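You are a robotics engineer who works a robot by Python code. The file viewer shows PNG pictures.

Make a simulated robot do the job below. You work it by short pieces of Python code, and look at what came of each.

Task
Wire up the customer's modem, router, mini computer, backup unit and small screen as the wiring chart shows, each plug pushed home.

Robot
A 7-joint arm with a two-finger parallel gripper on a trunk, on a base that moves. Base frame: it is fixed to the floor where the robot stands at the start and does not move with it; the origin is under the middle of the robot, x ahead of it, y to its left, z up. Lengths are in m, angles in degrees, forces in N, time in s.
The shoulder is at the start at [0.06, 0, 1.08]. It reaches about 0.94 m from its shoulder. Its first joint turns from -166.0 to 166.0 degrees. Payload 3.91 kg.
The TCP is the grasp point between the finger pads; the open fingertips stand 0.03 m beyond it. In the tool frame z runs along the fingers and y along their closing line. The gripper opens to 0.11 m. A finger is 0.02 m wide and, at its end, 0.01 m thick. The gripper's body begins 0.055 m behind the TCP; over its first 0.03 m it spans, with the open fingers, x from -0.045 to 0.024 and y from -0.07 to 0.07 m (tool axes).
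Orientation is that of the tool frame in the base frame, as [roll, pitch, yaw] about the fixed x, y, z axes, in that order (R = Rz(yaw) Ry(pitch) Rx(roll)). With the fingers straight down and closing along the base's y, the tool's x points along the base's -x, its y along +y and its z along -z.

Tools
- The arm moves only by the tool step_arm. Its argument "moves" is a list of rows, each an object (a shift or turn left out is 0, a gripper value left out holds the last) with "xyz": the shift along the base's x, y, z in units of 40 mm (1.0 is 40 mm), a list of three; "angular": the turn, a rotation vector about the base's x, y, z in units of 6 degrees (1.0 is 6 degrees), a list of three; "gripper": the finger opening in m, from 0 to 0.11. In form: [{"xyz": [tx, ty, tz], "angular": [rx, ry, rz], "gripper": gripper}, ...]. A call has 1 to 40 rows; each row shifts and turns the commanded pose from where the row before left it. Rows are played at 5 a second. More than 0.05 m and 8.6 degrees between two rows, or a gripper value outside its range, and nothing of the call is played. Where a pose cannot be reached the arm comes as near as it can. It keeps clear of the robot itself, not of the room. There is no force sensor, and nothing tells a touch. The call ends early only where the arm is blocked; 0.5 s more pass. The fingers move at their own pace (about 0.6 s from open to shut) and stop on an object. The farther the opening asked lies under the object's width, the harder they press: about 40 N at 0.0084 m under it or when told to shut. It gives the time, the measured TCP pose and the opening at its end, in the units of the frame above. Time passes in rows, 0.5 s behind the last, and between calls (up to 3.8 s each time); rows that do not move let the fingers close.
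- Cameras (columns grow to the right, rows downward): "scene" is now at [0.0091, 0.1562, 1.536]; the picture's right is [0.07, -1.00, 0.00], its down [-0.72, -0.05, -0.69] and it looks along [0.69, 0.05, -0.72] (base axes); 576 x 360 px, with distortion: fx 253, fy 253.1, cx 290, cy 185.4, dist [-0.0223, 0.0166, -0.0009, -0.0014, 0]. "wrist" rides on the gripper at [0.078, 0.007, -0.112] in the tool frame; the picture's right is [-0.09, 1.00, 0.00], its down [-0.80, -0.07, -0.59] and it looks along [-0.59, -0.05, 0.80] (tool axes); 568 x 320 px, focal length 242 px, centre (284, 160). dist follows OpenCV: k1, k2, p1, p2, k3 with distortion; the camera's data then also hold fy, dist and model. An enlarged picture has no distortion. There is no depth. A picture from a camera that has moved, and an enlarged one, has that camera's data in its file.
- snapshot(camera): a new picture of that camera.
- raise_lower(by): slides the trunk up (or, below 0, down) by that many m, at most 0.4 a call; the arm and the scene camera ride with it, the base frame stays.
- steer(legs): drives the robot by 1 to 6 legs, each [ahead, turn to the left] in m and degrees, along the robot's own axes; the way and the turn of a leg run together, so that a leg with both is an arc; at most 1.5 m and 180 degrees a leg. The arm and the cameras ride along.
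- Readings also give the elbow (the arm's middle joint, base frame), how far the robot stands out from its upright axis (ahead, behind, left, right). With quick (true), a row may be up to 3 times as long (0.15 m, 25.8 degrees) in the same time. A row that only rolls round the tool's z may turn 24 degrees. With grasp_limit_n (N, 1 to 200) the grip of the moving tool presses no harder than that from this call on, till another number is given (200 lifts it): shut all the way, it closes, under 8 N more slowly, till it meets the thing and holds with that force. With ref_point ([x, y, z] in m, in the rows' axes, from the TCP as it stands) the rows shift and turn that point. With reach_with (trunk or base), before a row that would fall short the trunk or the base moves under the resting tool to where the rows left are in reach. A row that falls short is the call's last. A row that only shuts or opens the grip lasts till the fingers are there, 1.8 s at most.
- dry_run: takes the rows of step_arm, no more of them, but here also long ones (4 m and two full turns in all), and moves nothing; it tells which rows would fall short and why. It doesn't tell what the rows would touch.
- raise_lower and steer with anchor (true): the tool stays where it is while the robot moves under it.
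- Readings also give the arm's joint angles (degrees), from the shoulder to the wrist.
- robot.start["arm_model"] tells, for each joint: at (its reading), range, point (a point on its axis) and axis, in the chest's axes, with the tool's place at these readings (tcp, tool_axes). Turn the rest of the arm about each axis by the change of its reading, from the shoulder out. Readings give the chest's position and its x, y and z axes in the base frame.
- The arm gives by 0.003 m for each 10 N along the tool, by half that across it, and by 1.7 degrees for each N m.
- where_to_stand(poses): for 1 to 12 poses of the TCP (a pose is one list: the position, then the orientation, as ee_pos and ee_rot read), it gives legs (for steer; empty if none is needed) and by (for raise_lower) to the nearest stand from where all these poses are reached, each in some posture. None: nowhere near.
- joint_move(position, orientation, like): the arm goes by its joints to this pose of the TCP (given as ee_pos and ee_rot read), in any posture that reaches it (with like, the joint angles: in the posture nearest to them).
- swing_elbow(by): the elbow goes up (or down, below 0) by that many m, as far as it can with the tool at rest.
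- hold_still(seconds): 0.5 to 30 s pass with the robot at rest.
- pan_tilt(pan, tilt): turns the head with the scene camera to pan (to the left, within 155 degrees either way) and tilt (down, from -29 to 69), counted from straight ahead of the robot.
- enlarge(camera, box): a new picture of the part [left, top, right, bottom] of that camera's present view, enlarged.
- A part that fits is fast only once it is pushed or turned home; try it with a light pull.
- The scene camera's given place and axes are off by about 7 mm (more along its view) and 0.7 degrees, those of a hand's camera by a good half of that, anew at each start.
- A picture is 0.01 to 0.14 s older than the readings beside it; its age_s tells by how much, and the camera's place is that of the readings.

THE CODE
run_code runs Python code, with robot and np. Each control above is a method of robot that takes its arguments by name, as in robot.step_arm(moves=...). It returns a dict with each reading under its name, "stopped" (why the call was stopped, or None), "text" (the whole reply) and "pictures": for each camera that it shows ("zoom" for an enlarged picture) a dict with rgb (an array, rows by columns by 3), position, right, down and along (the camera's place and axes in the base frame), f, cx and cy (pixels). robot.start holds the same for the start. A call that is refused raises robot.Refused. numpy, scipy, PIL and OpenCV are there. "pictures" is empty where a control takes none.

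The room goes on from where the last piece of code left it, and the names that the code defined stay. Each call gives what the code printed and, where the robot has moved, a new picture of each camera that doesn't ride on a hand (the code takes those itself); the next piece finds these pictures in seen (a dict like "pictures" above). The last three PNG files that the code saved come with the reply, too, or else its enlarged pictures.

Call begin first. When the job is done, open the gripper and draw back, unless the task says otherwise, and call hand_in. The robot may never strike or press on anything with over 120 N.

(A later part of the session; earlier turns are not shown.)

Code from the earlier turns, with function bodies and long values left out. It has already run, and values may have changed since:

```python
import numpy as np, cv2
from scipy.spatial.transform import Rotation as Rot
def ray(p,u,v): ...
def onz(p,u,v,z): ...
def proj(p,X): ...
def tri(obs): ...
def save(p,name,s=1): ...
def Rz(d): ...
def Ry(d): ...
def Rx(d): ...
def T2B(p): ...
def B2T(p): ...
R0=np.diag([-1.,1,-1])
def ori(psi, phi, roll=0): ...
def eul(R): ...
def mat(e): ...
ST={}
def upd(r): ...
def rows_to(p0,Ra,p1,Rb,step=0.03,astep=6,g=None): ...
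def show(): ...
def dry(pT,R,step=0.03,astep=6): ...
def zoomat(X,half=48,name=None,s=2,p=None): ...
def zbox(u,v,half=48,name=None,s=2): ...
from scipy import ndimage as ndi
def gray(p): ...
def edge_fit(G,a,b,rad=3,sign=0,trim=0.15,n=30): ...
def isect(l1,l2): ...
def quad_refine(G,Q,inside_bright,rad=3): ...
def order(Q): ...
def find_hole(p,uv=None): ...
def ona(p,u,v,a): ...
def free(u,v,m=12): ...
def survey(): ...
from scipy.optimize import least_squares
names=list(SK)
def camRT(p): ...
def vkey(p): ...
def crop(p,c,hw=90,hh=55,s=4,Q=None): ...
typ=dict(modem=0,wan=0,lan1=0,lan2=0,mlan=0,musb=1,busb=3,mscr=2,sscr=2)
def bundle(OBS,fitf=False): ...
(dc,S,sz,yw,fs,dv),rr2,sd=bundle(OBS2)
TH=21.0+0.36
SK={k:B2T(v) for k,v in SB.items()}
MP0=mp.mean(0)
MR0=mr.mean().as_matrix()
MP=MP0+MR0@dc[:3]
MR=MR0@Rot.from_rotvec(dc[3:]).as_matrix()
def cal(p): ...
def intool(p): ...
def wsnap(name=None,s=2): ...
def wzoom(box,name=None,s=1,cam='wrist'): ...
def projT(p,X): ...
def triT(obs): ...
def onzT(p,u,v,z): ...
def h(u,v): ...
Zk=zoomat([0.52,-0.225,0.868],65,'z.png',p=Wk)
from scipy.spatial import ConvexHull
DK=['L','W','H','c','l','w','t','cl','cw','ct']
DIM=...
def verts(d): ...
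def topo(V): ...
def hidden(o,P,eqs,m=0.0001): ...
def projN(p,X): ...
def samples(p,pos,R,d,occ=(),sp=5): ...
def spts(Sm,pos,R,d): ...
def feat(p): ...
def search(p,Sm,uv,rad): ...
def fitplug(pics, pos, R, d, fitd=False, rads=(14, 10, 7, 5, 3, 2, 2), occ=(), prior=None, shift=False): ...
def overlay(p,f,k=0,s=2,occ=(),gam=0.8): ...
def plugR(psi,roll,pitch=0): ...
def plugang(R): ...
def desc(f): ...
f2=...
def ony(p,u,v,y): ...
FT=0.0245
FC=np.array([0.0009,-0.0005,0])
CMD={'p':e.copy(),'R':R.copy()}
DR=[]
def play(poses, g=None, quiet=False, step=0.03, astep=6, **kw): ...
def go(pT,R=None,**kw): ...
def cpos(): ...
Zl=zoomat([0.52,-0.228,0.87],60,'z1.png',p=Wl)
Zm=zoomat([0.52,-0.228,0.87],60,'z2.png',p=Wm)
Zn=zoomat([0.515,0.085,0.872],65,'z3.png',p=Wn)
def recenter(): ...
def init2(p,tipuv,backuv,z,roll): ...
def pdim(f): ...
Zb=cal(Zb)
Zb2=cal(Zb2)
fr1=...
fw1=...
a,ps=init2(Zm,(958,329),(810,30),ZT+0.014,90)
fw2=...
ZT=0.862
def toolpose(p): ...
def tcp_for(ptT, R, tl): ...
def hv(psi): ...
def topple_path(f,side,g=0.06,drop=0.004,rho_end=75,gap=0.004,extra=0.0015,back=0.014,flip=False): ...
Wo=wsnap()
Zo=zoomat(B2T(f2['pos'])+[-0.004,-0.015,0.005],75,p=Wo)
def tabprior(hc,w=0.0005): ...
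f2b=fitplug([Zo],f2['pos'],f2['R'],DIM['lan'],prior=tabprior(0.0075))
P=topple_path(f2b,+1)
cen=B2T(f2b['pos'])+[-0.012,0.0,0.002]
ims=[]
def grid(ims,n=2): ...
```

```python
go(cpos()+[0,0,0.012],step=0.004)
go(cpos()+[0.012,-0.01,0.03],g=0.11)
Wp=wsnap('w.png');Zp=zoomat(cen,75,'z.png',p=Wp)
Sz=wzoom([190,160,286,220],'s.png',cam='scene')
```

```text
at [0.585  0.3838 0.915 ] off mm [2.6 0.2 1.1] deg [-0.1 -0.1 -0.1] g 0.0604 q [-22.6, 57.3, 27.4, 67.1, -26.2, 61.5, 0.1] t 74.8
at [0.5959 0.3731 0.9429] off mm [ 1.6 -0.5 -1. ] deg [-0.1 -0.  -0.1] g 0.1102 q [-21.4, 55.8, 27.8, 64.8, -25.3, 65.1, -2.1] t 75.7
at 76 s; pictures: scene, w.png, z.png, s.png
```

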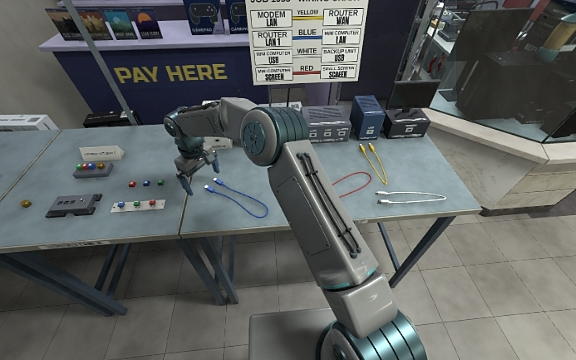

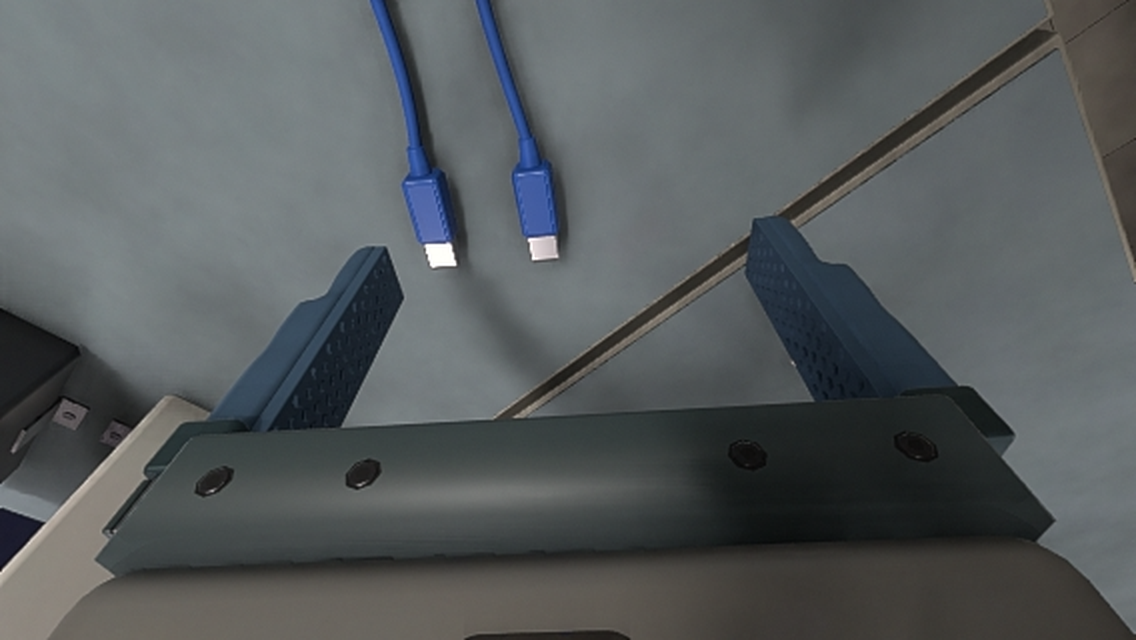

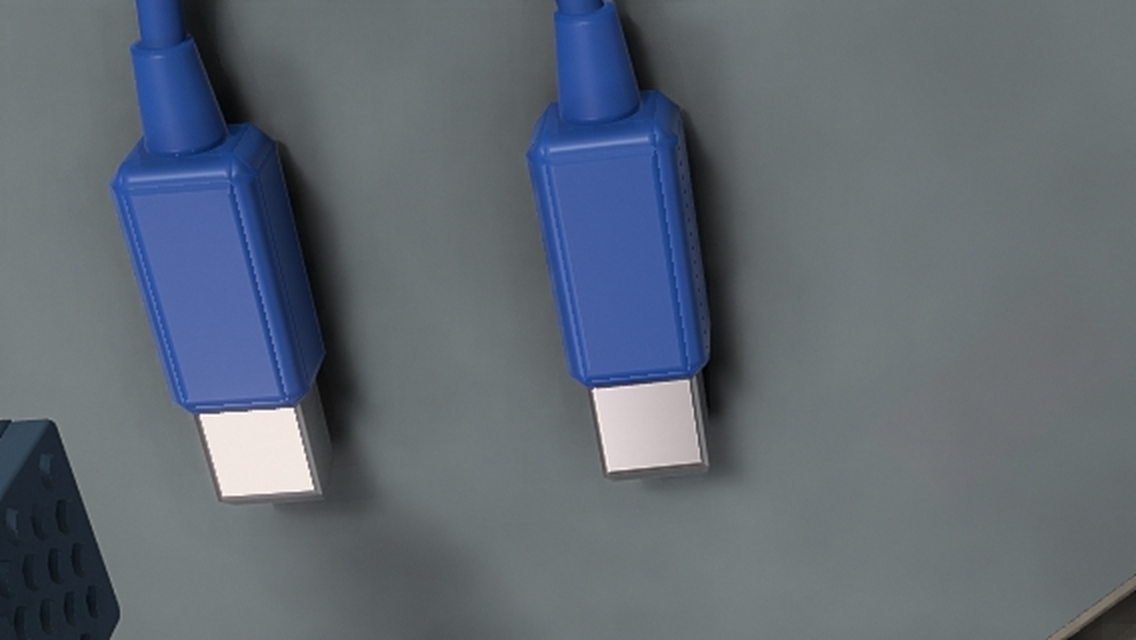

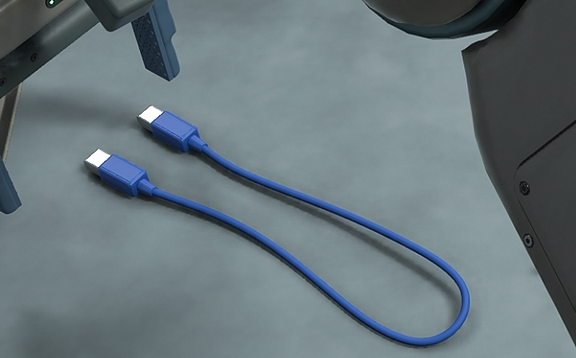

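```python
def initfrom(p,front,back,typ_,flat=True,s=2):
    d=DIM[typ_];top=d[2] if flat else d[1]
    uv=lambda q:((q[0]+.5)/s-.5,(q[1]+.5)/s-.5)
    a=onzT(p,*uv(front),ZT+top-0.001);b=onzT(p,*uv(back),ZT+top-0.001);psi=np.degrees(np.arctan2(*(a-b)[1::-1]));a[2]=ZT+top/2
    return T2B(a),plugR(psi,0 if flat else 90)
pos,R=initfrom(Zp,(643,382),(603,130),'lan')
fb2=fitplug([Zp],pos,R,DIM['lan'],prior=tabprior(0.0065));desc(fb2)
pos,R=initfrom(Zp,(245,408),(175,165),'lan')
fb1=fitplug([Zp],pos,R,DIM['lan'],prior=tabprior(0.0065));desc(fb1)
def grasp_pose(f,phi=25,xr=-0.026,zc=0.0013):
    psi=plugang(f['R'])['psi'];fw,lf=hv(psi);R=ori(psi,phi)
    c=B2T(f['pos'])+fw*xr;c[2]=ZT+zc
    return tcp_for(c,R,FC+[0.0097,0,FT]),R
DR[:]=[DR[i] for i in (-8,-7,-6,-5,-4,-1)];recenter()
G,RG=grasp_pose(fb2)
go(G+[0,0,0.04],RG,g=0.034)
go(G+[0,0,0.018],RG,step=0.01)
Zq=zoomat(B2T(fb2['pos'])+[-0.006,-0.008,0.004],55)
fq=fitplug([Zq],fb2['pos'],fb2['R'],DIM['lan'],prior=tabprior(0.0065));desc(fq)
save(overlay(Zq,fq),'z.png')
```

```text
pos [0.6125 0.3743 0.8685] {'psi': np.float64(52.3), 'roll': np.float64(-0.8), 'pitch': np.float64(-8.1)} inl 0.73 114
pos [0.6464 0.3469 0.8679] {'psi': np.float64(48.3), 'roll': np.float64(-0.6), 'pitch': np.float64(-4.5)} inl 0.67 123
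recentred [ 1.6762 -0.3539 -0.4919 -0.1149 -0.0359  0.0401]
at [0.5946 0.3543 0.9297] off mm [-1.1  0.8 -0.3] deg [0.1 0.  0.2] g 0.0337 q [-10.5, 46.3, 30.3, 92.2, -27.3, 24.4, -2.1] t 77.3
at [0.5957 0.3546 0.9075] off mm [-0.   1.1 -0.5] deg [0.1 0.1 0.1] g 0.0337 q [-11.6, 48.2, 28.6, 92.3, -28.1, 22.1, -1.5] t 78.3
pos [0.612  0.3734 0.8695] {'psi': np.float64(52.1), 'roll': np.float64(-0.5), 'pitch': np.float64(-1.1)} inl 0.91 141
at 78 s; pictures: scene, z.png
```

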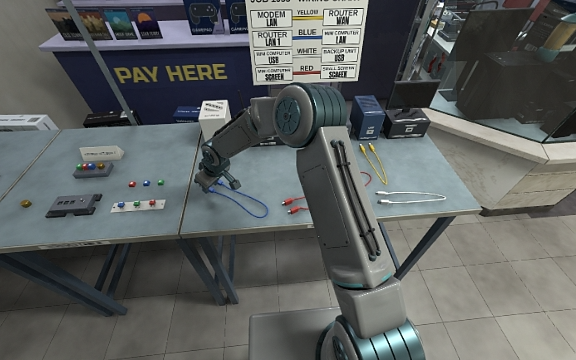

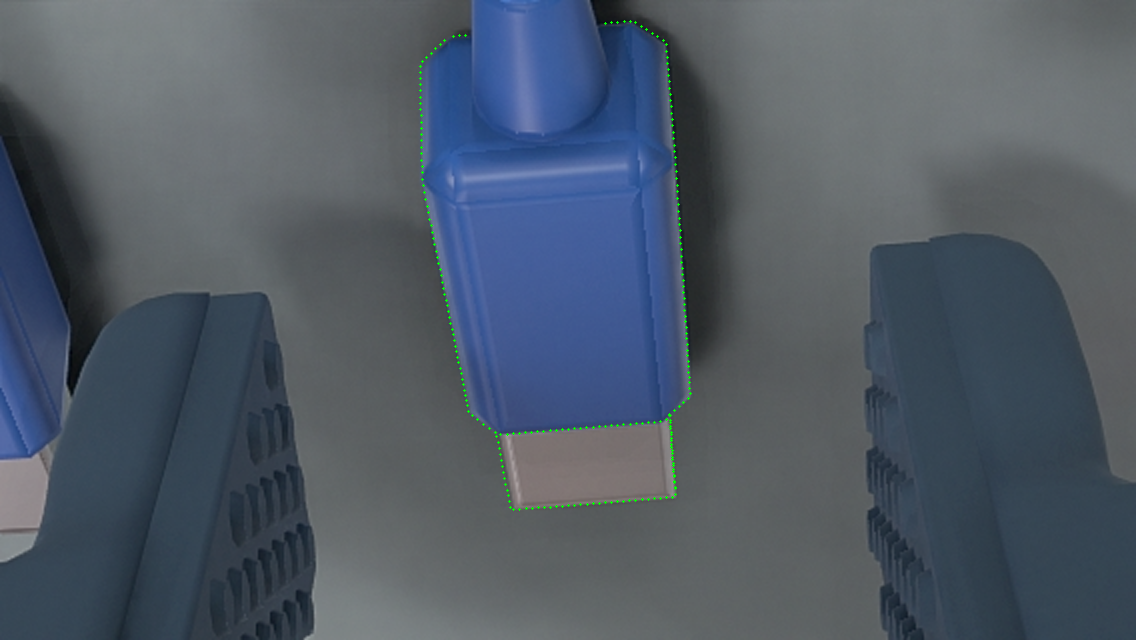

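```python
def fitplug(pics,pos,R,d,fitd=False,rads=(14,10,7,5,3,2,2),occ=(),prior=None,shift=False):
    d=d.copy();d0=d.copy();sh=np.zeros((len(pics),3))
    for rad in rads:
        data=[]
        for k,p in enumerate(pics):
            Sm=samples(p,pos+sh[k],R,d,occ);uv=projN(p,spts(Sm,pos+sh[k],R,d));q,w=search(p,Sm,uv,rad);data.append((Sm,q,w))
        fd=fitd and rad<8;c=max(0.5,rad/4)
        def un(x): return pos+x[:3]*1e-3,R@Rot.from_rotvec(x[3:6]*0.02).as_matrix(),(d+x[6:16]*1e-3 if fd else d),sh+(x[16:].reshape(-1,3)*1e-3 if shift else 0)
        def raw(x):
            p1,R1,d1,s1=un(x)
            return np.concatenate([w*((projN(p,spts(Sm,p1+s1[k],R1,d1))-q)*Sm[:,4:6]).sum(1) for k,(p,(Sm,q,w)) in enumerate(zip(pics,data))])
        def res(x):
            p1,R1,d1,s1=un(x);e=raw(x)
            r=[np.sign(e)*c*np.sqrt(np.log1p((e/c)**2)),(d1-d0)/0.002,x[6:]*1e-3,x[:6]*0.05*rad,s1.ravel()/0.0005]
            if prior is not None: r.append(prior(p1,R1))
            return np.concatenate(r)
        sol=least_squares(res,np.zeros(16+3*len(pics)),max_nfev=15)
        e=raw(sol.x);pos,R,d,sh=un(sol.x)
    w=np.concatenate([x[2] for x in data]);n=len(w)
    return dict(pos=pos,R=R,d=d,sh=sh,inl=float((np.abs(e)[w>0.5]<0.7).sum()/n),n=n)
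def plugang(R):
    e=Rot.from_matrix(Rz(-TH)@R).as_euler('xyz',degrees=True);return dict(psi=round(float(e[2]),1),roll=round(float(e[0]),1),pitch=round(float(-e[1]),1))
def finger_occ(p,g):
    e,R=p['tool'];out=[]
    for s in (-1,1):
        V=np.array([FC+[x,s*y,z] for x in (-0.0105,0.0105) for y in (g/2-0.0003,g/2+0.012) for z in (-0.05,FT+0.0003)])
        out.append(ConvexHull(V@R.T+e).equations)
    return out
def intoolf(f,p):
    e,R=p['tool'];return R.T@(f['pos']-e),R.T@f['R']
def tdesc(f,p):
    tp,tR=intoolf(f,p);a=Rot.from_matrix(Ry(-25)@R0@tR).as_euler('xyz',degrees=True)
    print('in tool mm',(tp*1000).round(2),'roll,pitch(down+),yaw vs phi25',a.round(2),'tip',((tp+tR[:,0]*f['d'][4])*1000).round(2),'inl',round(f['inl'],2),f['n'])
G,RG=grasp_pose(fq)
go(G,RG,step=0.005)
HB=None
def hzoom(name=None):
    p=wsnap();u,v=proj(intool(p),FC+[-0.002,0,FT-0.002]);return zbox(u,v,47,name)
Zr=hzoom();fr=fitplug([Zr],fq['pos'],fq['R'],DIM['lan'],prior=tabprior(0.0065,0.002),occ=finger_occ(Zr,ST['g']));desc(fr);tdesc(fr,Zr)
play([(G,RG,0.022),(G,RG,0.018),(G,RG,0.014),(G,RG,0.010),(G,RG,0.0),(G,RG,0.0)])
Zs=hzoom();oc=finger_occ(Zs,0.015);fs_=fitplug([Zs],fr['pos'],fr['R'],DIM['lan'],occ=oc);desc(fs_);tdesc(fs_,Zs)
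save(np.vstack([overlay(Zr,fr,occ=finger_occ(Zr,0.034)),overlay(Zs,fs_,occ=oc)]),'z.png')
```

```text
at [0.5951 0.3519 0.8912] off mm [-0.1 -0.7  1.2] deg [0.2 0.1 0.5] g 0.0337 q [-12.4, 49.5, 27.2, 92.6, -28.7, 20.1, -1.1] t 79.3
pos [0.6126 0.3739 0.8691] {'psi': 52.3, 'roll': -0.2, 'pitch': -0.7} inl 0.84 165
in tool mm [-16.02  -0.94  31.48] roll,pitch(down+),yaw vs phi25 [-0.23  0.79 -0.17] tip [-28.63  -0.98  37.57] inl 0.84 165
at [0.5947 0.3524 0.8912] off mm [-0.4 -0.2  1.2] deg [ 0.1 -0.1  0.1] g 0.0142 q [-12.7, 49.4, 26.8, 92.7, -28.6, 19.8, -0.6] t 80.9
pos [0.6147 0.3776 0.8669] {'psi': 53.6, 'roll': -0.0, 'pitch': 0.5} inl 0.56 127
in tool mm [-18.93  -0.82  34.91] roll,pitch(down+),yaw vs phi25 [-0.03 -0.38  1.38] tip [-31.65  -0.48  40.74] inl 0.56 127
at 81 s; pictures: scene, z.png
```

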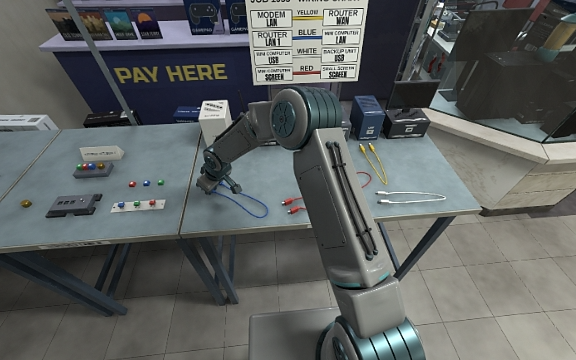

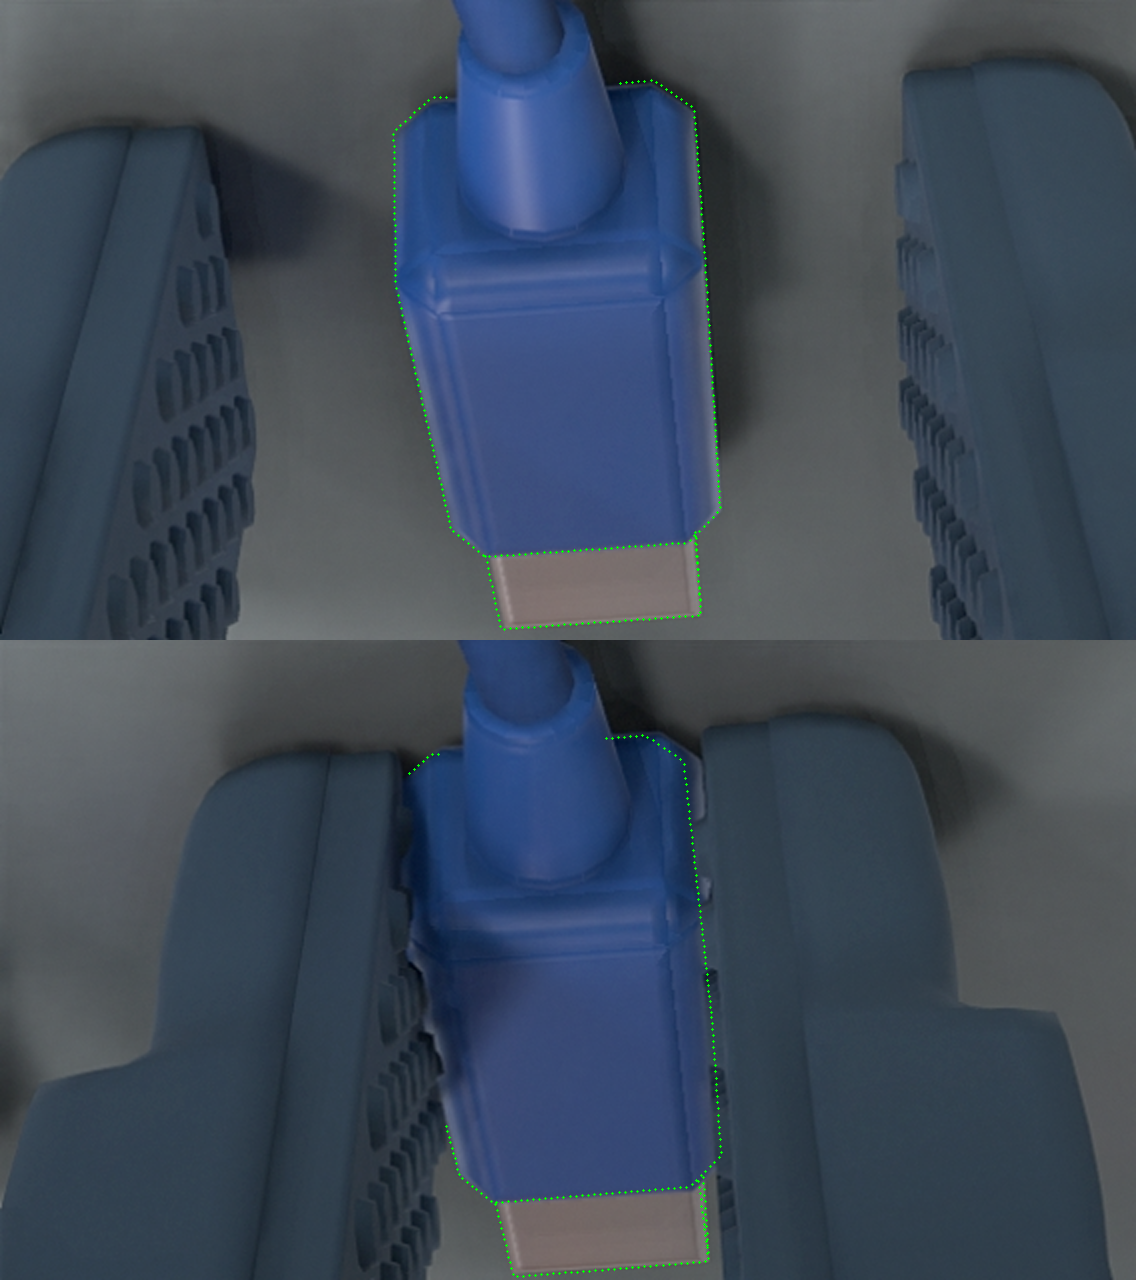

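```python
def holdfit(Z,ref,d,g=None,sr=0.0002,sp=0.5,rads=(10,7,5,3,2,2)):
    e,R=Z['tool'];tp,tR=ref;r0=np.linalg.norm(tp-MP)
    def prior(p,Rp):
        t=R.T@(p-e);a=Rot.from_matrix(tR.T@R.T@Rp).as_rotvec(degrees=True);yy=R.T@Rp[:,1]
        return np.r_[(np.linalg.norm(t-MP)-r0)/sr,a[1]/sp,np.degrees(yy[[0,2]])/0.3]*2
    oc=finger_occ(Z,d[1]-0.0014)
    f=fitplug([Z],e+R@tp,R@tR,d,prior=prior,occ=oc,rads=rads);f['occ']=oc;tdesc(f,Z);return f
def hzoom(name=None):
    p=wsnap();u,v=proj(intool(p),FC+[-0.006,0,FT-0.001]);return zbox(u,v,47,name)
REF=intoolf(fr,Zr)
fh=holdfit(Zs,REF,DIM['lan'])
go(G+[0,0,0.02],step=0.005);go(G+[0,0,0.07],step=0.01)
Zt=hzoom();fh=holdfit(Zt,REF,DIM['lan']);save(overlay(Zt,fh,occ=fh['occ']),'z.png')
wsnap('w.png')
Sz=wzoom([170,140,298,220],'s.png',cam='scene')
```

```text
in tool mm [-16.37  -0.48  31.32] roll,pitch(down+),yaw vs phi25 [ 0.05  0.85 -0.06] tip [-28.97  -0.49  37.42] inl 0.77 82
at [0.5951 0.353  0.9095] off mm [-0.1  0.4 -0.5] deg [ 0.  -0.1 -0. ] g 0.0142 q [-11.9, 47.7, 28.0, 92.7, -27.8, 21.6, -1.1] t 82.3
at [0.5948 0.352  0.9607] off mm [-0.4 -0.6  0.7] deg [ 0.  -0.1 -0. ] g 0.0142 q [-9.7, 43.5, 31.5, 91.8, -25.5, 27.3, -2.9] t 83.6
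in tool mm [-16.34  -0.51  31.35] roll,pitch(down+),yaw vs phi25 [ 0.06  1.07 -0.12] tip [-28.92  -0.54  37.5 ] inl 0.73 82
at 84 s; pictures: scene, z.png, w.png, s.png
```

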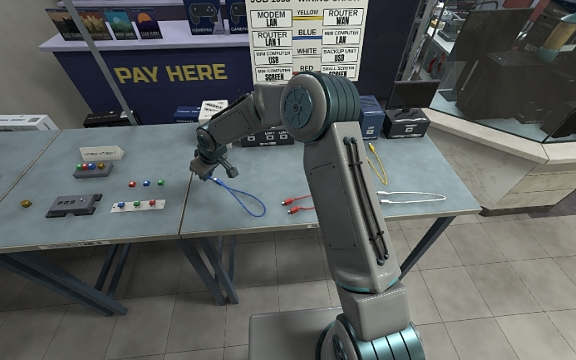

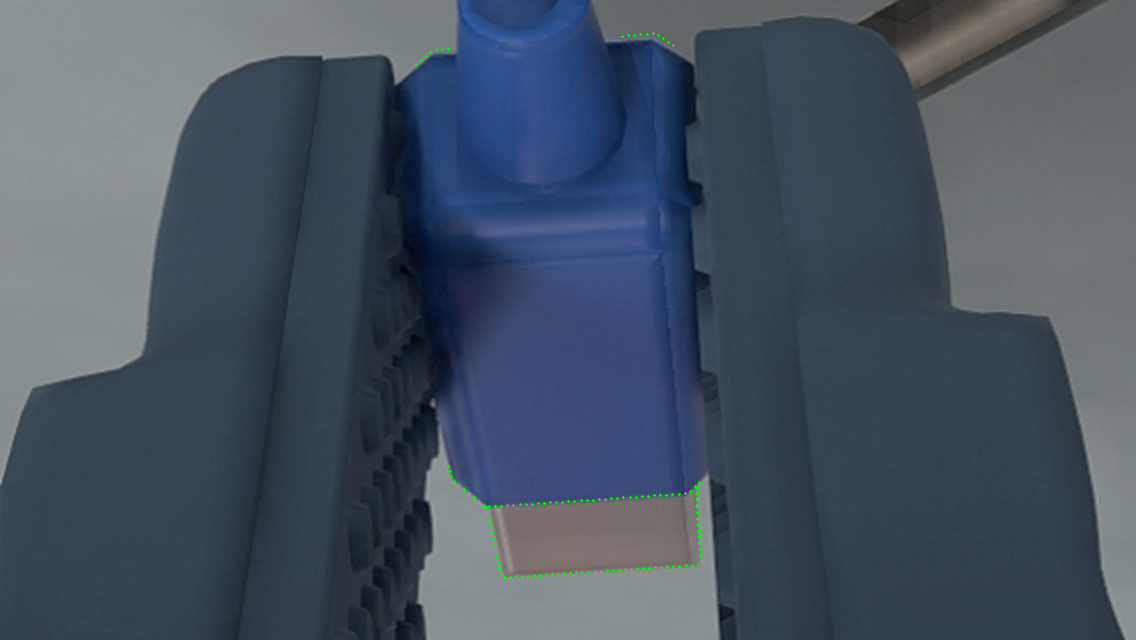

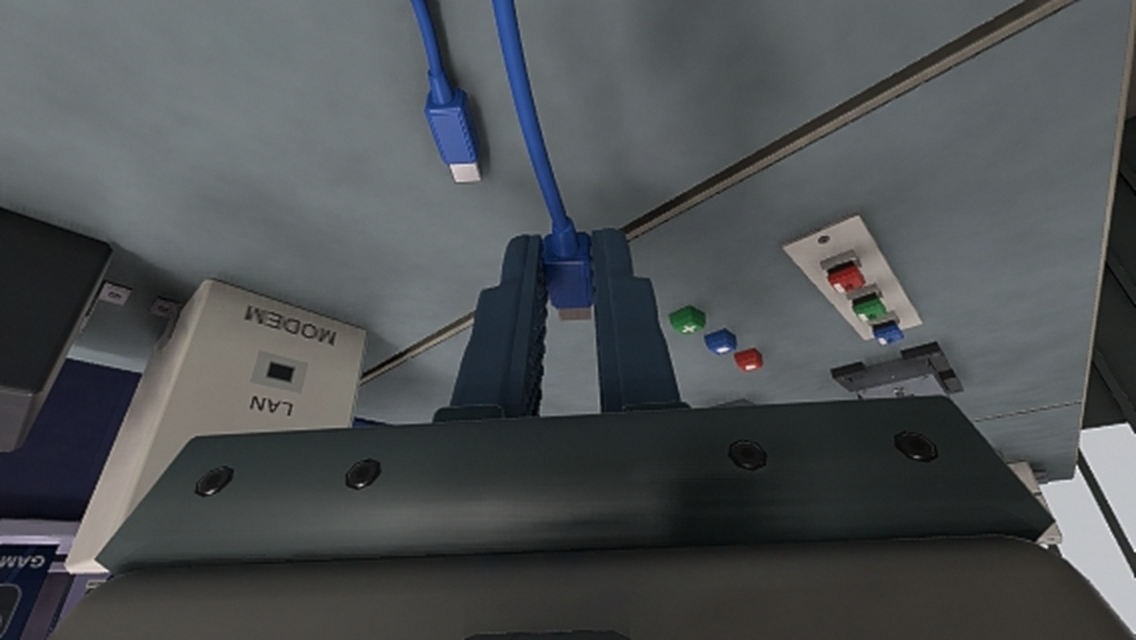

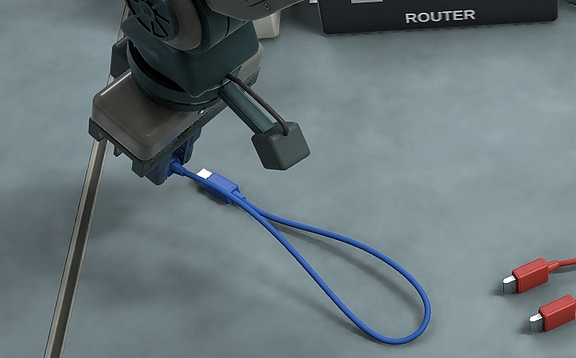

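```python
go(G+[0,0,0.01],step=0.012);go(G+[0,0,0.0003],step=0.004)
play([(cpos(),CMD['R'],0.012),(cpos(),CMD['R'],0.02),(cpos(),CMD['R'],0.032),(cpos(),CMD['R'],0.032)])
go(G+[0,0,0.03],step=0.01)
G,RG=grasp_pose(fb1)
go(G+[0,0,0.03],RG,g=0.034)
go(G+[0,0,0.018],RG,step=0.01)
Zq=zoomat(B2T(fb1['pos'])+[-0.006,-0.008,0.004],55)
fq=fitplug([Zq],fb1['pos'],plugR(48.3,0),DIM['lan'],prior=tabprior(0.0065),rads=(25,20,14,10,7,5,3,2,2));desc(fq)
save(overlay(Zq,fq),'z.png')
```

```text
at [0.5933 0.3527 0.9   ] off mm [-1.8  0.1  0. ] deg [ 0.1 -0.1  0. ] g 0.0142 q [-11.9, 48.8, 28.2, 92.8, -30.0, 20.8, 0.6] t 85.1
at [0.5956 0.3524 0.8908] off mm [ 0.4 -0.3  0.5] deg [0.1 0.  0.2] g 0.0142 q [-12.2, 49.6, 27.5, 92.7, -30.3, 19.9, 0.7] t 86.1
at [0.5928 0.3525 0.8916] off mm [-2.3 -0.1  1.3] deg [0.2 0.3 0. ] g 0.0315 q [-12.0, 49.8, 28.0, 92.6, -30.0, 20.4, 0.5] t 87.3
at [0.5941 0.3531 0.9205] off mm [-1.   0.4  0.5] deg [0.2 0.2 0.1] g 0.032 q [-10.5, 47.3, 30.1, 92.4, -28.7, 23.3, -0.6] t 88.3
at [0.628  0.327  0.9196] off mm [-0.2 -0.2 -0.4] deg [ 0.1 -0.2  0.1] g 0.034 q [-8.4, 48.8, 29.3, 89.1, -28.1, 24.6, -1.3] t 89.2
at [0.6281 0.3261 0.9083] off mm [-0.1 -1.1  0.3] deg [ 0.2 -0.2  0.2] g 0.034 q [-8.9, 49.8, 28.5, 89.1, -28.5, 23.4, -1.1] t 90.0
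pos [0.6472 0.3476 0.868 ] {'psi': 49.6, 'roll': -1.6, 'pitch': -0.2} inl 0.68 141
at 90 s; pictures: scene, z.png
```

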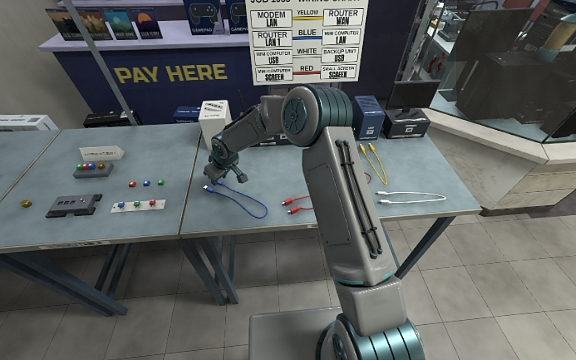

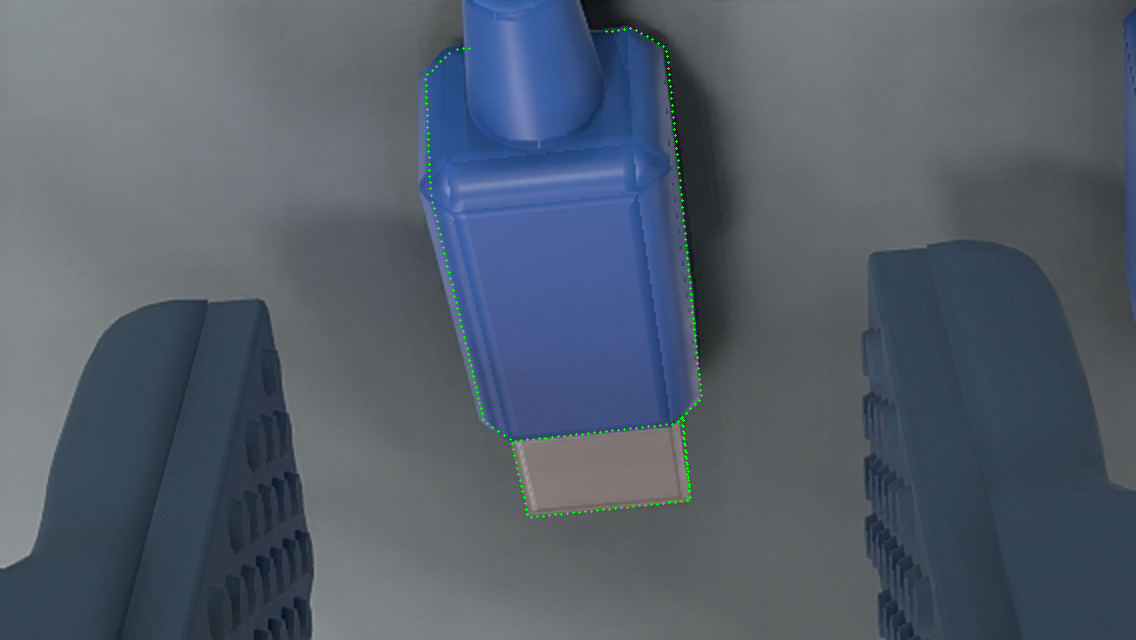

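```python
def fitms(Z,pos,R,d,prior=None,occ=(),offs=(0,-0.0025,-0.005,0.0025),rads=(14,10,7,5,3,2,2)):
    f0=fitplug([Z],pos,R,d,prior=prior,occ=occ,rads=rads);best=f0
    u=f0['pos']-Z['position'];u/=np.linalg.norm(u)
    for o in offs:
        f=fitplug([Z],f0['pos']+u*o,f0['R'],d,prior=prior,occ=occ,rads=(4,3,2,2))
        if f['inl']>best['inl']: best=f
    return best
def grasp(fq,ty,gopen=None,xr=-0.026,zc=0.0013,phi=25):
    global REF,HOLD,DHOLD
    d=DIM[ty];G,RG=grasp_pose(fq,phi,xr,zc)
    go(G,RG,step=0.005)
    Zr=hzoom();oc0=finger_occ(Zr,ST['g']);fr=fitms(Zr,fq['pos'],fq['R'],d,prior=tabprior(d[2]/2,0.001),occ=oc0);desc(fr);tdesc(fr,Zr)
    REF=intoolf(fr,Zr);W=d[1]
    play([(G,RG,W+0.007),(G,RG,W+0.003),(G,RG,W-0.001),(G,RG,W-0.005),(G,RG,0.0),(G,RG,0.0)])
    go(G+[0,0,0.02],step=0.005)
    Zs=hzoom();fh=holdfit(Zs,REF,d);HOLD=intoolf(fh,Zs);DHOLD=d
    save(np.vstack([overlay(Zr,fr,occ=oc0),overlay(Zs,fh,occ=fh['occ'])]),'z.png')
fq=fitms(Zq,fq['pos'],fq['R'],DIM['lan'],prior=tabprior(0.0065));desc(fq)
grasp(fq,'lan')
```

```text
pos [0.6472 0.3477 0.8679] {'psi': 49.7, 'roll': -0.8, 'pitch': -0.2} inl 0.71 140
at [0.6283 0.328  0.8907] off mm [-1.2  0.4  0.7] deg [ 0.4 -0.2  0.3] g 0.034 q [-8.8, 51.7, 28.4, 88.7, -29.1, 22.2, -2.3] t 91.0
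pos [0.6458 0.3467 0.8687] {'psi': 50.6, 'roll': 0.5, 'pitch': -0.5} inl 0.8 168
in tool mm [-13.53  -0.55  30.58] roll,pitch(down+),yaw vs phi25 [0.53 0.76 0.79] tip [-26.14  -0.35  36.66] inl 0.8 168
at [0.6283 0.3278 0.8907] off mm [-1.2  0.1  0.7] deg [ 0.5 -0.1  0.2] g 0.0136 q [-8.6, 51.8, 28.6, 88.7, -29.0, 22.2, -2.5] t 92.6
at [0.6282 0.3288 0.9098] off mm [-1.3  1.2 -0.2] deg [0.5 0.1 0.1] g 0.0136 q [-7.9, 50.2, 29.9, 88.5, -28.1, 24.3, -3.1] t 93.9
in tool mm [-13.52  -0.11  30.6 ] roll,pitch(down+),yaw vs phi25 [-0.02  1.03  0.02] tip [-26.1   -0.11  36.75] inl 0.7 74
at 94 s; pictures: scene, z.png
```

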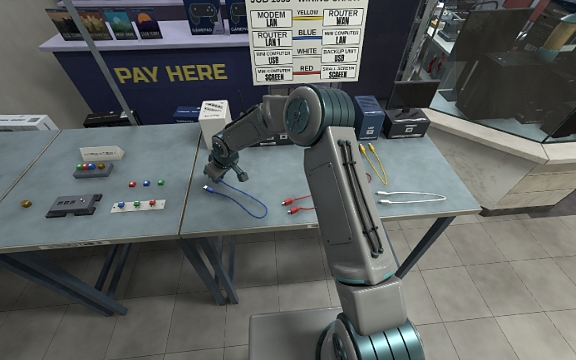

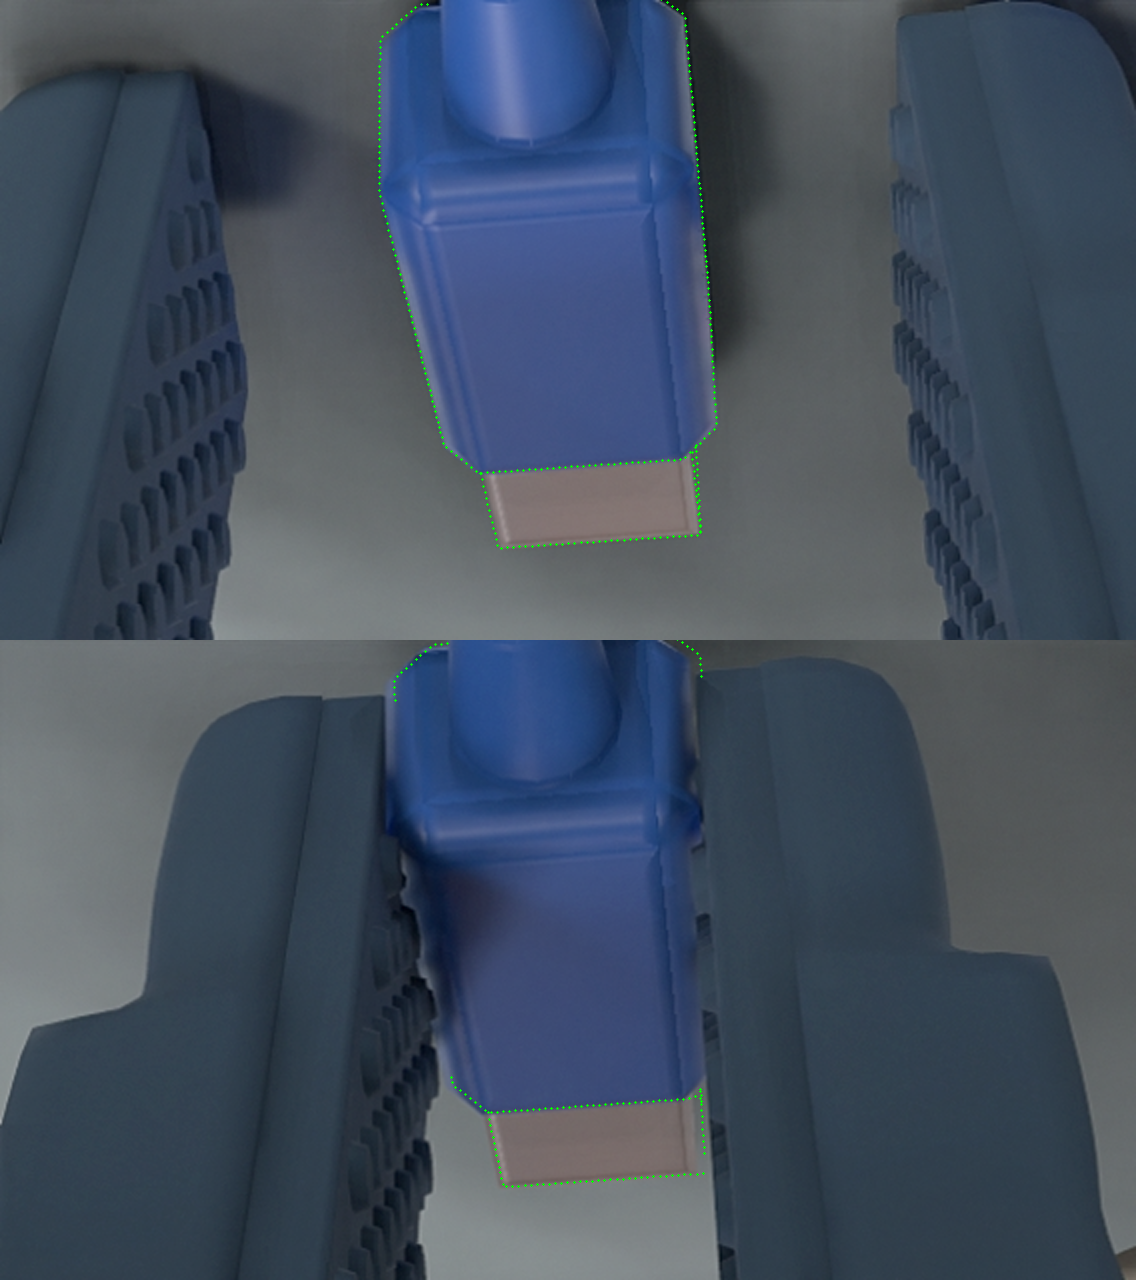

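```python
def holdfit(Z,ref,d,g=None,sr=0.0002,sp=0.5,rads=(10,7,5,3,2,2),y0=-0.0005):
    e,R=Z['tool'];tp,tR=ref;r0=np.linalg.norm(tp-MP);tp=tp.copy();tp[1]=y0
    def prior(p,Rp):
        t=R.T@(p-e);a=Rot.from_matrix(tR.T@R.T@Rp).as_rotvec(degrees=True);yy=R.T@Rp[:,1]
        return np.r_[(np.linalg.norm(t-MP)-r0)/sr,a[1]/sp,np.degrees(yy[[0,2]])/0.3,(t[1]-y0)/0.0001]*2
    oc=finger_occ(Z,d[1]-0.0024)
    f=fitplug([Z],e+R@tp,R@tR,d,prior=prior,occ=oc,rads=rads);f['occ']=oc;tdesc(f,Z);return f
def carry_pose(posT,psi=0,roll=0,pitch=0):
    tp,tR=HOLD;Rt=plugR(psi,roll,pitch)@tR.T
    return np.array(posT)-B2T(Rt@tp),Rt
Zs=hzoom();fh=holdfit(Zs,REF,DIM['lan']);HOLD=intoolf(fh,Zs)
play([carry_pose([0.70,0.31,0.905],40),carry_pose([0.755,0.22,0.91],15),carry_pose([0.765,0.10,0.91],0)],step=0.015,astep=4)
S2=robot.snapshot(camera='scene')['pictures']['scene'];save(S2,'s.png',2)
wsnap('w.png');
```

```text
in tool mm [-13.54  -0.47  30.62] roll,pitch(down+),yaw vs phi25 [-0.05  1.16  0.08] tip [-26.1   -0.44  36.79] inl 0.74 68
at [0.739  0.1014 0.9311] off mm [-0.4  0.9 -0.4] deg [ 0.1 -0.1  0.2] g 0.0136 q [-5.2, 47.3, 7.8, 82.9, -22.4, 25.6, 27.0] t 98.5
at 99 s; pictures: scene, s.png, w.png
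```

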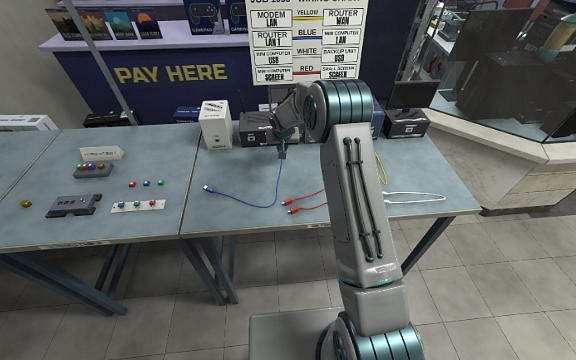

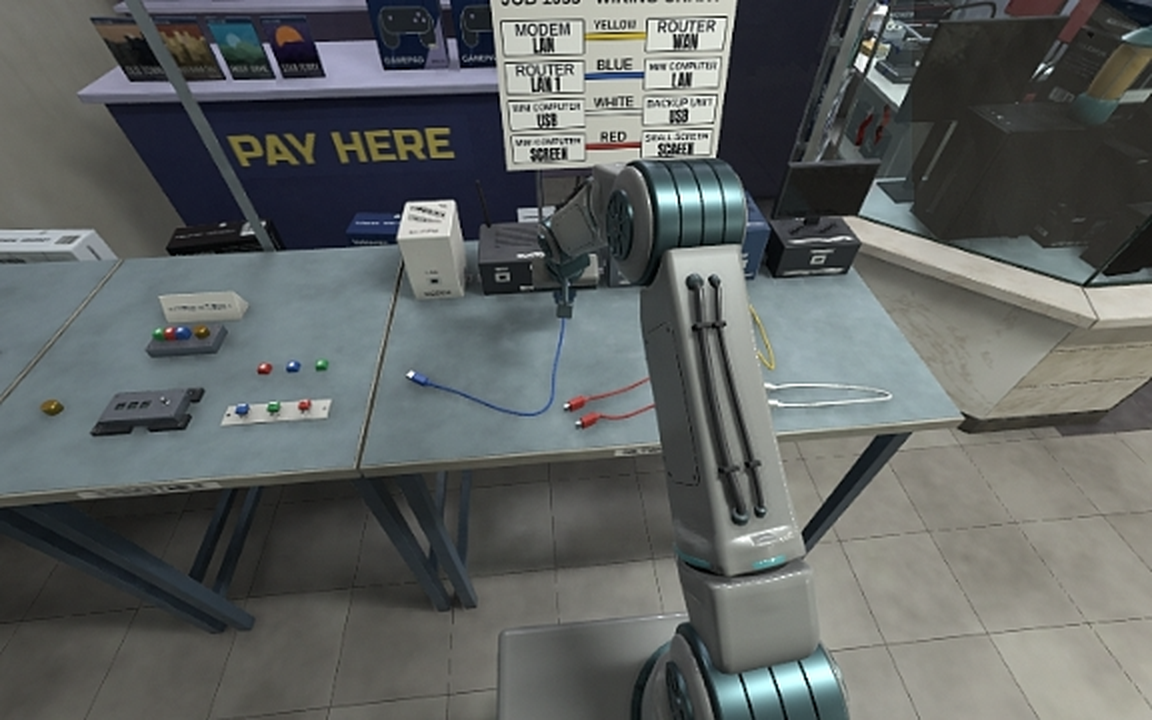

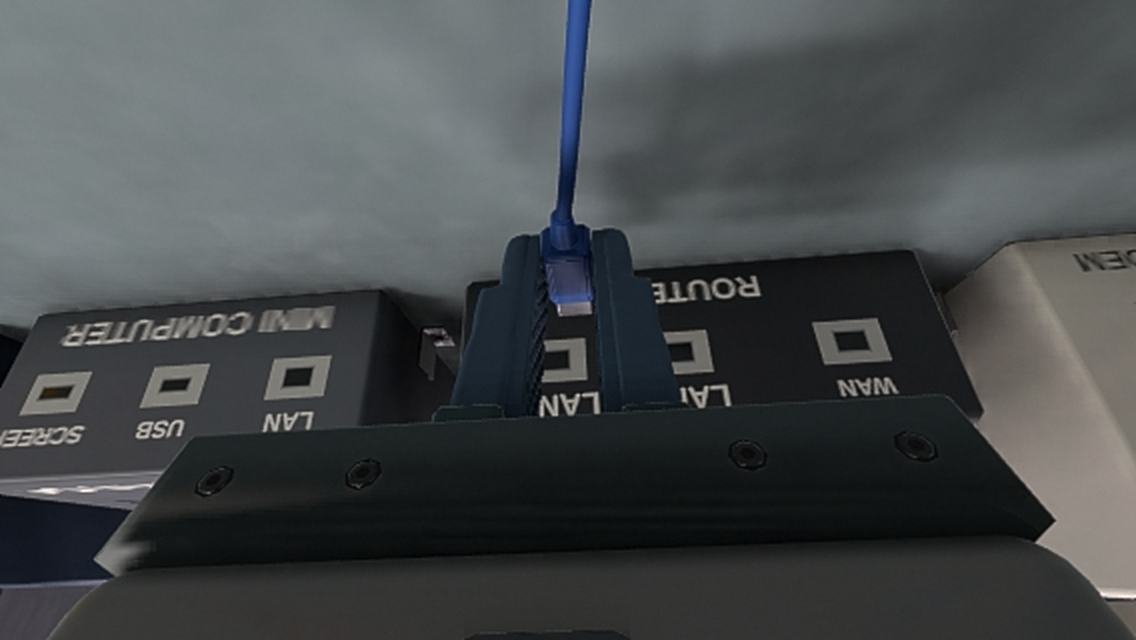

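```python
SZ={k:sz[typ[k]] for k in names}
def hand_occ(e,R,g,plug=True):
    out=[]
    for s in (-1,1):
        V=np.array([FC+[x,s*y,z] for x in (-0.0108,0.0112) for y in (g/2-0.0006,g/2+0.011) for z in (-0.06,FT+0.0006)]);out.append(ConvexHull(V@R.T+e).equations)
        V=np.array([FC+[x,s*y,z] for x in (-0.0108,0.0125) for y in (g/2,g/2+0.018) for z in (-0.06,0.0)]);out.append(ConvexHull(V@R.T+e).equations)
    if plug:
        tp,tR=HOLD
        for V in verts(DHOLD+np.array([0,1,1,0,0.6,1,1,0,0,0])*1e-3): out.append(ConvexHull((V@tR.T+tp)@R.T+e).equations)
    return out
def hole_samples(k):
    w,hh=SZ[k]/2;c=SK[k];P=[];N=[]
    for s in np.linspace(-0.85,0.85,14):
        for sg in (-1,1): P.append(c+[0,s*w,sg*hh]);N.append([0,0,sg])
    for s in np.linspace(-0.75,0.75,8):
        for sg in (-1,1): P.append(c+[0,sg*w,s*hh]);N.append([0,sg,0])
    return np.array(P)@Rz(TH).T,np.array(N,float)@Rz(TH).T
def withpose(p,e,R):
    q=dict(p);C=R@MR;q.update(position=e+R@MP,right=C[:,0],down=C[:,1],along=C[:,2],tool=(e,R));return q
USED=set()
def locate(target,plug=True,extra=()):
    p=wsnap();e,R=p['tool'];g=ST['g'];pics=[]
    oc=hand_occ(e,R,g,plug)
    for k in names:
        if k in USED or abs(SK[k][1]-SK[target][1])>0.19: continue
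        u,v=projT(p,SK[k])
        if not(20<u<548 and v<212-(u-100)*0.055): continue
        P,N=hole_samples(k);ok=np.ones(len(P),bool)
        for eq in oc: ok&=~hidden(p['position'],P,eq)
        if ok.sum()>=10: pics.append((k,zbox(u,v,47)))
    e0,R0_=e,R
    for rad in (14,10,6,4,3,2):
        data=[];oc=hand_occ(e,R,g,plug)
        for k,Z in pics:
            q=withpose(Z,e,R);P,N=hole_samples(k);ok=np.ones(len(P),bool)
            for eq in oc: ok&=~hidden(q['position'],P,eq)
            if ok.sum()<4: continue
            P,N=P[ok],N[ok];uv=projN(q,P);tang=projN(q,P+1e-3*np.cross(N,T2B([1,0,0])))-uv;n=np.c_[-tang[:,1],tang[:,0]];n/=np.linalg.norm(n,axis=1)[:,None]
            n*=np.sign(((projN(q,P+1e-3*N)-uv)*n).sum(1))[:,None]
            s=np.arange(-rad,rad+.01,0.25);Q=uv[:,None]+s[None,:,None]*n[:,None]
            v=ndi.map_coordinates(gray(Z),[Q[...,1],Q[...,0]],order=1,mode='nearest');gr=ndi.gaussian_filter1d(v,2.5,order=1,axis=1,mode='nearest')
            i=(gr*np.exp(-0.5*(s/rad)**2)).argmax(1);b=gr[np.arange(len(i)),i]
            data.append((k,Z,P,n,uv+s[i][:,None]*n,np.clip(b/3,0,1)*(b>1)*(1.0 if k==target else 0.3)))
        c=max(0.5,rad/4)
        def un(x): return e+x[:3]*1e-3,Rot.from_rotvec(x[3:]*0.005).as_matrix()@R
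        def raw(x):
            e1,R1=un(x);return [((projN(withpose(Z,e1,R1),P)-q)*n).sum(1) for k,Z,P,n,q,w in data]
        ww=np.concatenate([d[5] for d in data])
        def res(x):
            e1,R1=un(x);r=np.concatenate(raw(x))
            return np.r_[ww*np.sign(r)*c*np.sqrt(np.log1p((r/c)**2)),(e1-e0)/0.001,Rot.from_matrix(R1@R0_.T).as_rotvec(degrees=True)/0.15]
        sol=least_squares(res,np.zeros(6),max_nfev=20);rs=raw(sol.x);e,R=un(sol.x)
    print(' located by',[(d[0],len(r),round(float(np.median(np.abs(r))),2)) for d,r in zip(data,rs)],'vs readings mm',(B2T(e-e0)*1000).round(1))
    return e,R,dict(pics)
def tip_state(e,R,k):
    tp,tR=HOLD;Rp=R@tR;pos=B2T(e+R@tp);tip=pos+B2T(Rp[:,0])*DHOLD[4]
    print(' tip-socket mm',((tip-SK[k])*1000).round(2),'body gap',round((SK[k][0]-pos[0])*1000,2),plugang(Rp));return tip-SK[k],Rp
def show_align(Z,e,R,k,name='z.png'):
    q=withpose(Z,e,R);tp,tR=HOLD;im=overlay(q,dict(pos=e+R@tp,R=R@tR,d=DHOLD),occ=finger_occ(q,DHOLD[1]-0.0024))
    for u in projN(q,hole_samples(k)[0]): cv2.circle(im,(int(round(u[0]*2+.5)),int(round(u[1]*2+.5))),2,(255,0,0),-1)
    if name: save(im,name)
    return im
k='mlan';l=DHOLD[4]
play([carry_pose([0.77,SK[k][1],SK[k][2]])],step=0.015)
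play([carry_pose(SK[k]-[l+0.018,0,0])],step=0.008)
Zs=hzoom();fh=holdfit(Zs,REF,DHOLD);HOLD=intoolf(fh,Zs)
e,R,pp=locate(k);err,Rp=tip_state(e,R,k);show_align(pp.get(k,Zs),e,R,k);
```

```text
at [ 0.7446 -0.0305  0.9322] off mm [0.3 1.7 0.1] deg [ 0.1 -0.1  0.2] g 0.0136 q [11.9, 47.5, 14.6, 83.5, -20.4, 24.7, 11.9] t 100.8
at [ 0.7685 -0.032   0.9334] off mm [0.8 0.2 1.3] deg [ 0.1 -0.1  0.2] g 0.0136 q [11.6, 50.8, 15.2, 76.8, -20.1, 28.2, 10.6] t 101.9
in tool mm [-13.68  -0.49  30.5 ] roll,pitch(down+),yaw vs phi25 [-0.03  0.58  0.07] tip [-26.31  -0.48  36.54] inl 0.65 68
 located by [('lan1', 44, 0.01), ('lan2', 44, 0.0), ('mlan', 36, 0.0), ('musb', 44, 0.01), ('mscr', 44, 0.22)] vs readings mm [ 0.2 -0.1 -0.3]
 tip-socket mm [-17.3    0.02   0.86] body gap 31.3 {'psi': 0.1, 'roll': 0.1, 'pitch': 0.6}
at 102 s; pictures: scene, z.png
```

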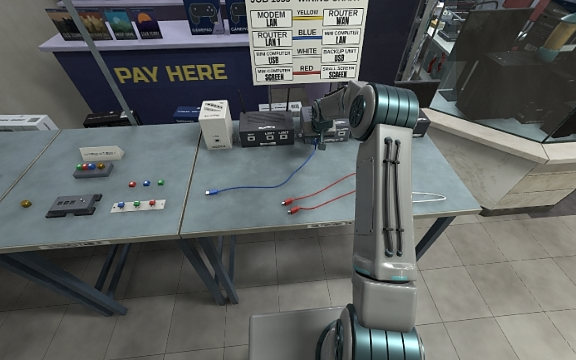

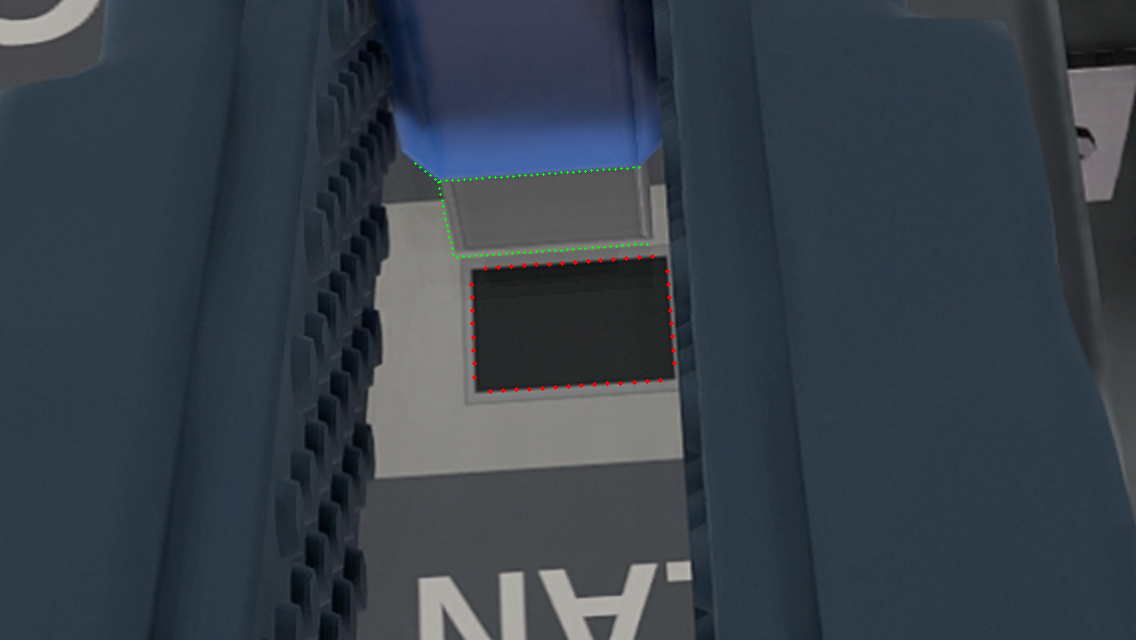

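```python
def nudge(d,**kw): return go(cpos()+np.array(d),**kw)
def check(k,name='z.png',refit=True):
    global HOLD
    Zs=hzoom()
    if refit:
        fh=holdfit(Zs,REF,DHOLD)
    e,R,pp=locate(k);err,Rp=tip_state(e,R,k);im=show_align(Zs,e,R,k,name);return err,Rp,im
nudge([-0.003-err[0],-err[1],-err[2]],step=0.005)
err,Rp,im1=check(k,None)
nudge([0,-err[1],-err[2]],step=0.002)
nudge([0.004-err[0],0,0],step=0.0015)
err,Rp,im2=check(k,None)
save(np.vstack([im1,im2]),'z.png')
```

```text
at [ 0.781  -0.0328  0.9319] off mm [-1.  -0.5  0.7] deg [ 0.1 -0.1  0.2] g 0.0136 q [11.3, 52.9, 15.5, 72.9, -19.9, 30.1, 10.0] t 103.0
in tool mm [-13.63  -0.49  30.53] roll,pitch(down+),yaw vs phi25 [-0.01  0.91  0.12] tip [-26.23  -0.46  36.65] inl 0.75 68
 located by [('lan1', 44, 0.01), ('lan2', 44, 0.0), ('mlan', 17, 0.01), ('musb', 44, 0.01), ('mscr', 44, 0.24)] vs readings mm [-0.1 -0.4 -0.2]
 tip-socket mm [-4.37 -0.2  -0.38] body gap 18.37 {'psi': 0.0, 'roll': 0.1, 'pitch': 0.7}
at [ 0.7808 -0.0328  0.932 ] off mm [-1.3 -0.8  0.4] deg [ 0.1 -0.1  0.2] g 0.0136 q [11.2, 52.8, 15.4, 73.0, -19.9, 30.0, 10.0] t 103.2
at [ 0.7892 -0.0316  0.932 ] off mm [-1.2  0.5  0.4] deg [ 0.1 -0.   0.1] g 0.0136 q [11.0, 54.0, 15.6, 70.4, -19.8, 31.5, 9.7] t 104.7
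in tool mm [-13.62  -0.5   30.54] roll,pitch(down+),yaw vs phi25 [-0.01  0.82  0.01] tip [-26.22  -0.49  36.64] inl 0.74 68
 located by [('lan1', 44, 0.02), ('lan2', 44, 0.01), ('musb', 44, 0.02), ('mscr', 44, 0.08)] vs readings mm [-0.8  0.3  0. ]
 tip-socket mm [3.05 0.47 0.26] body gap 10.95 {'psi': 0.0, 'roll': 0.1, 'pitch': 0.6}
at 105 s; pictures: scene, z.png
```

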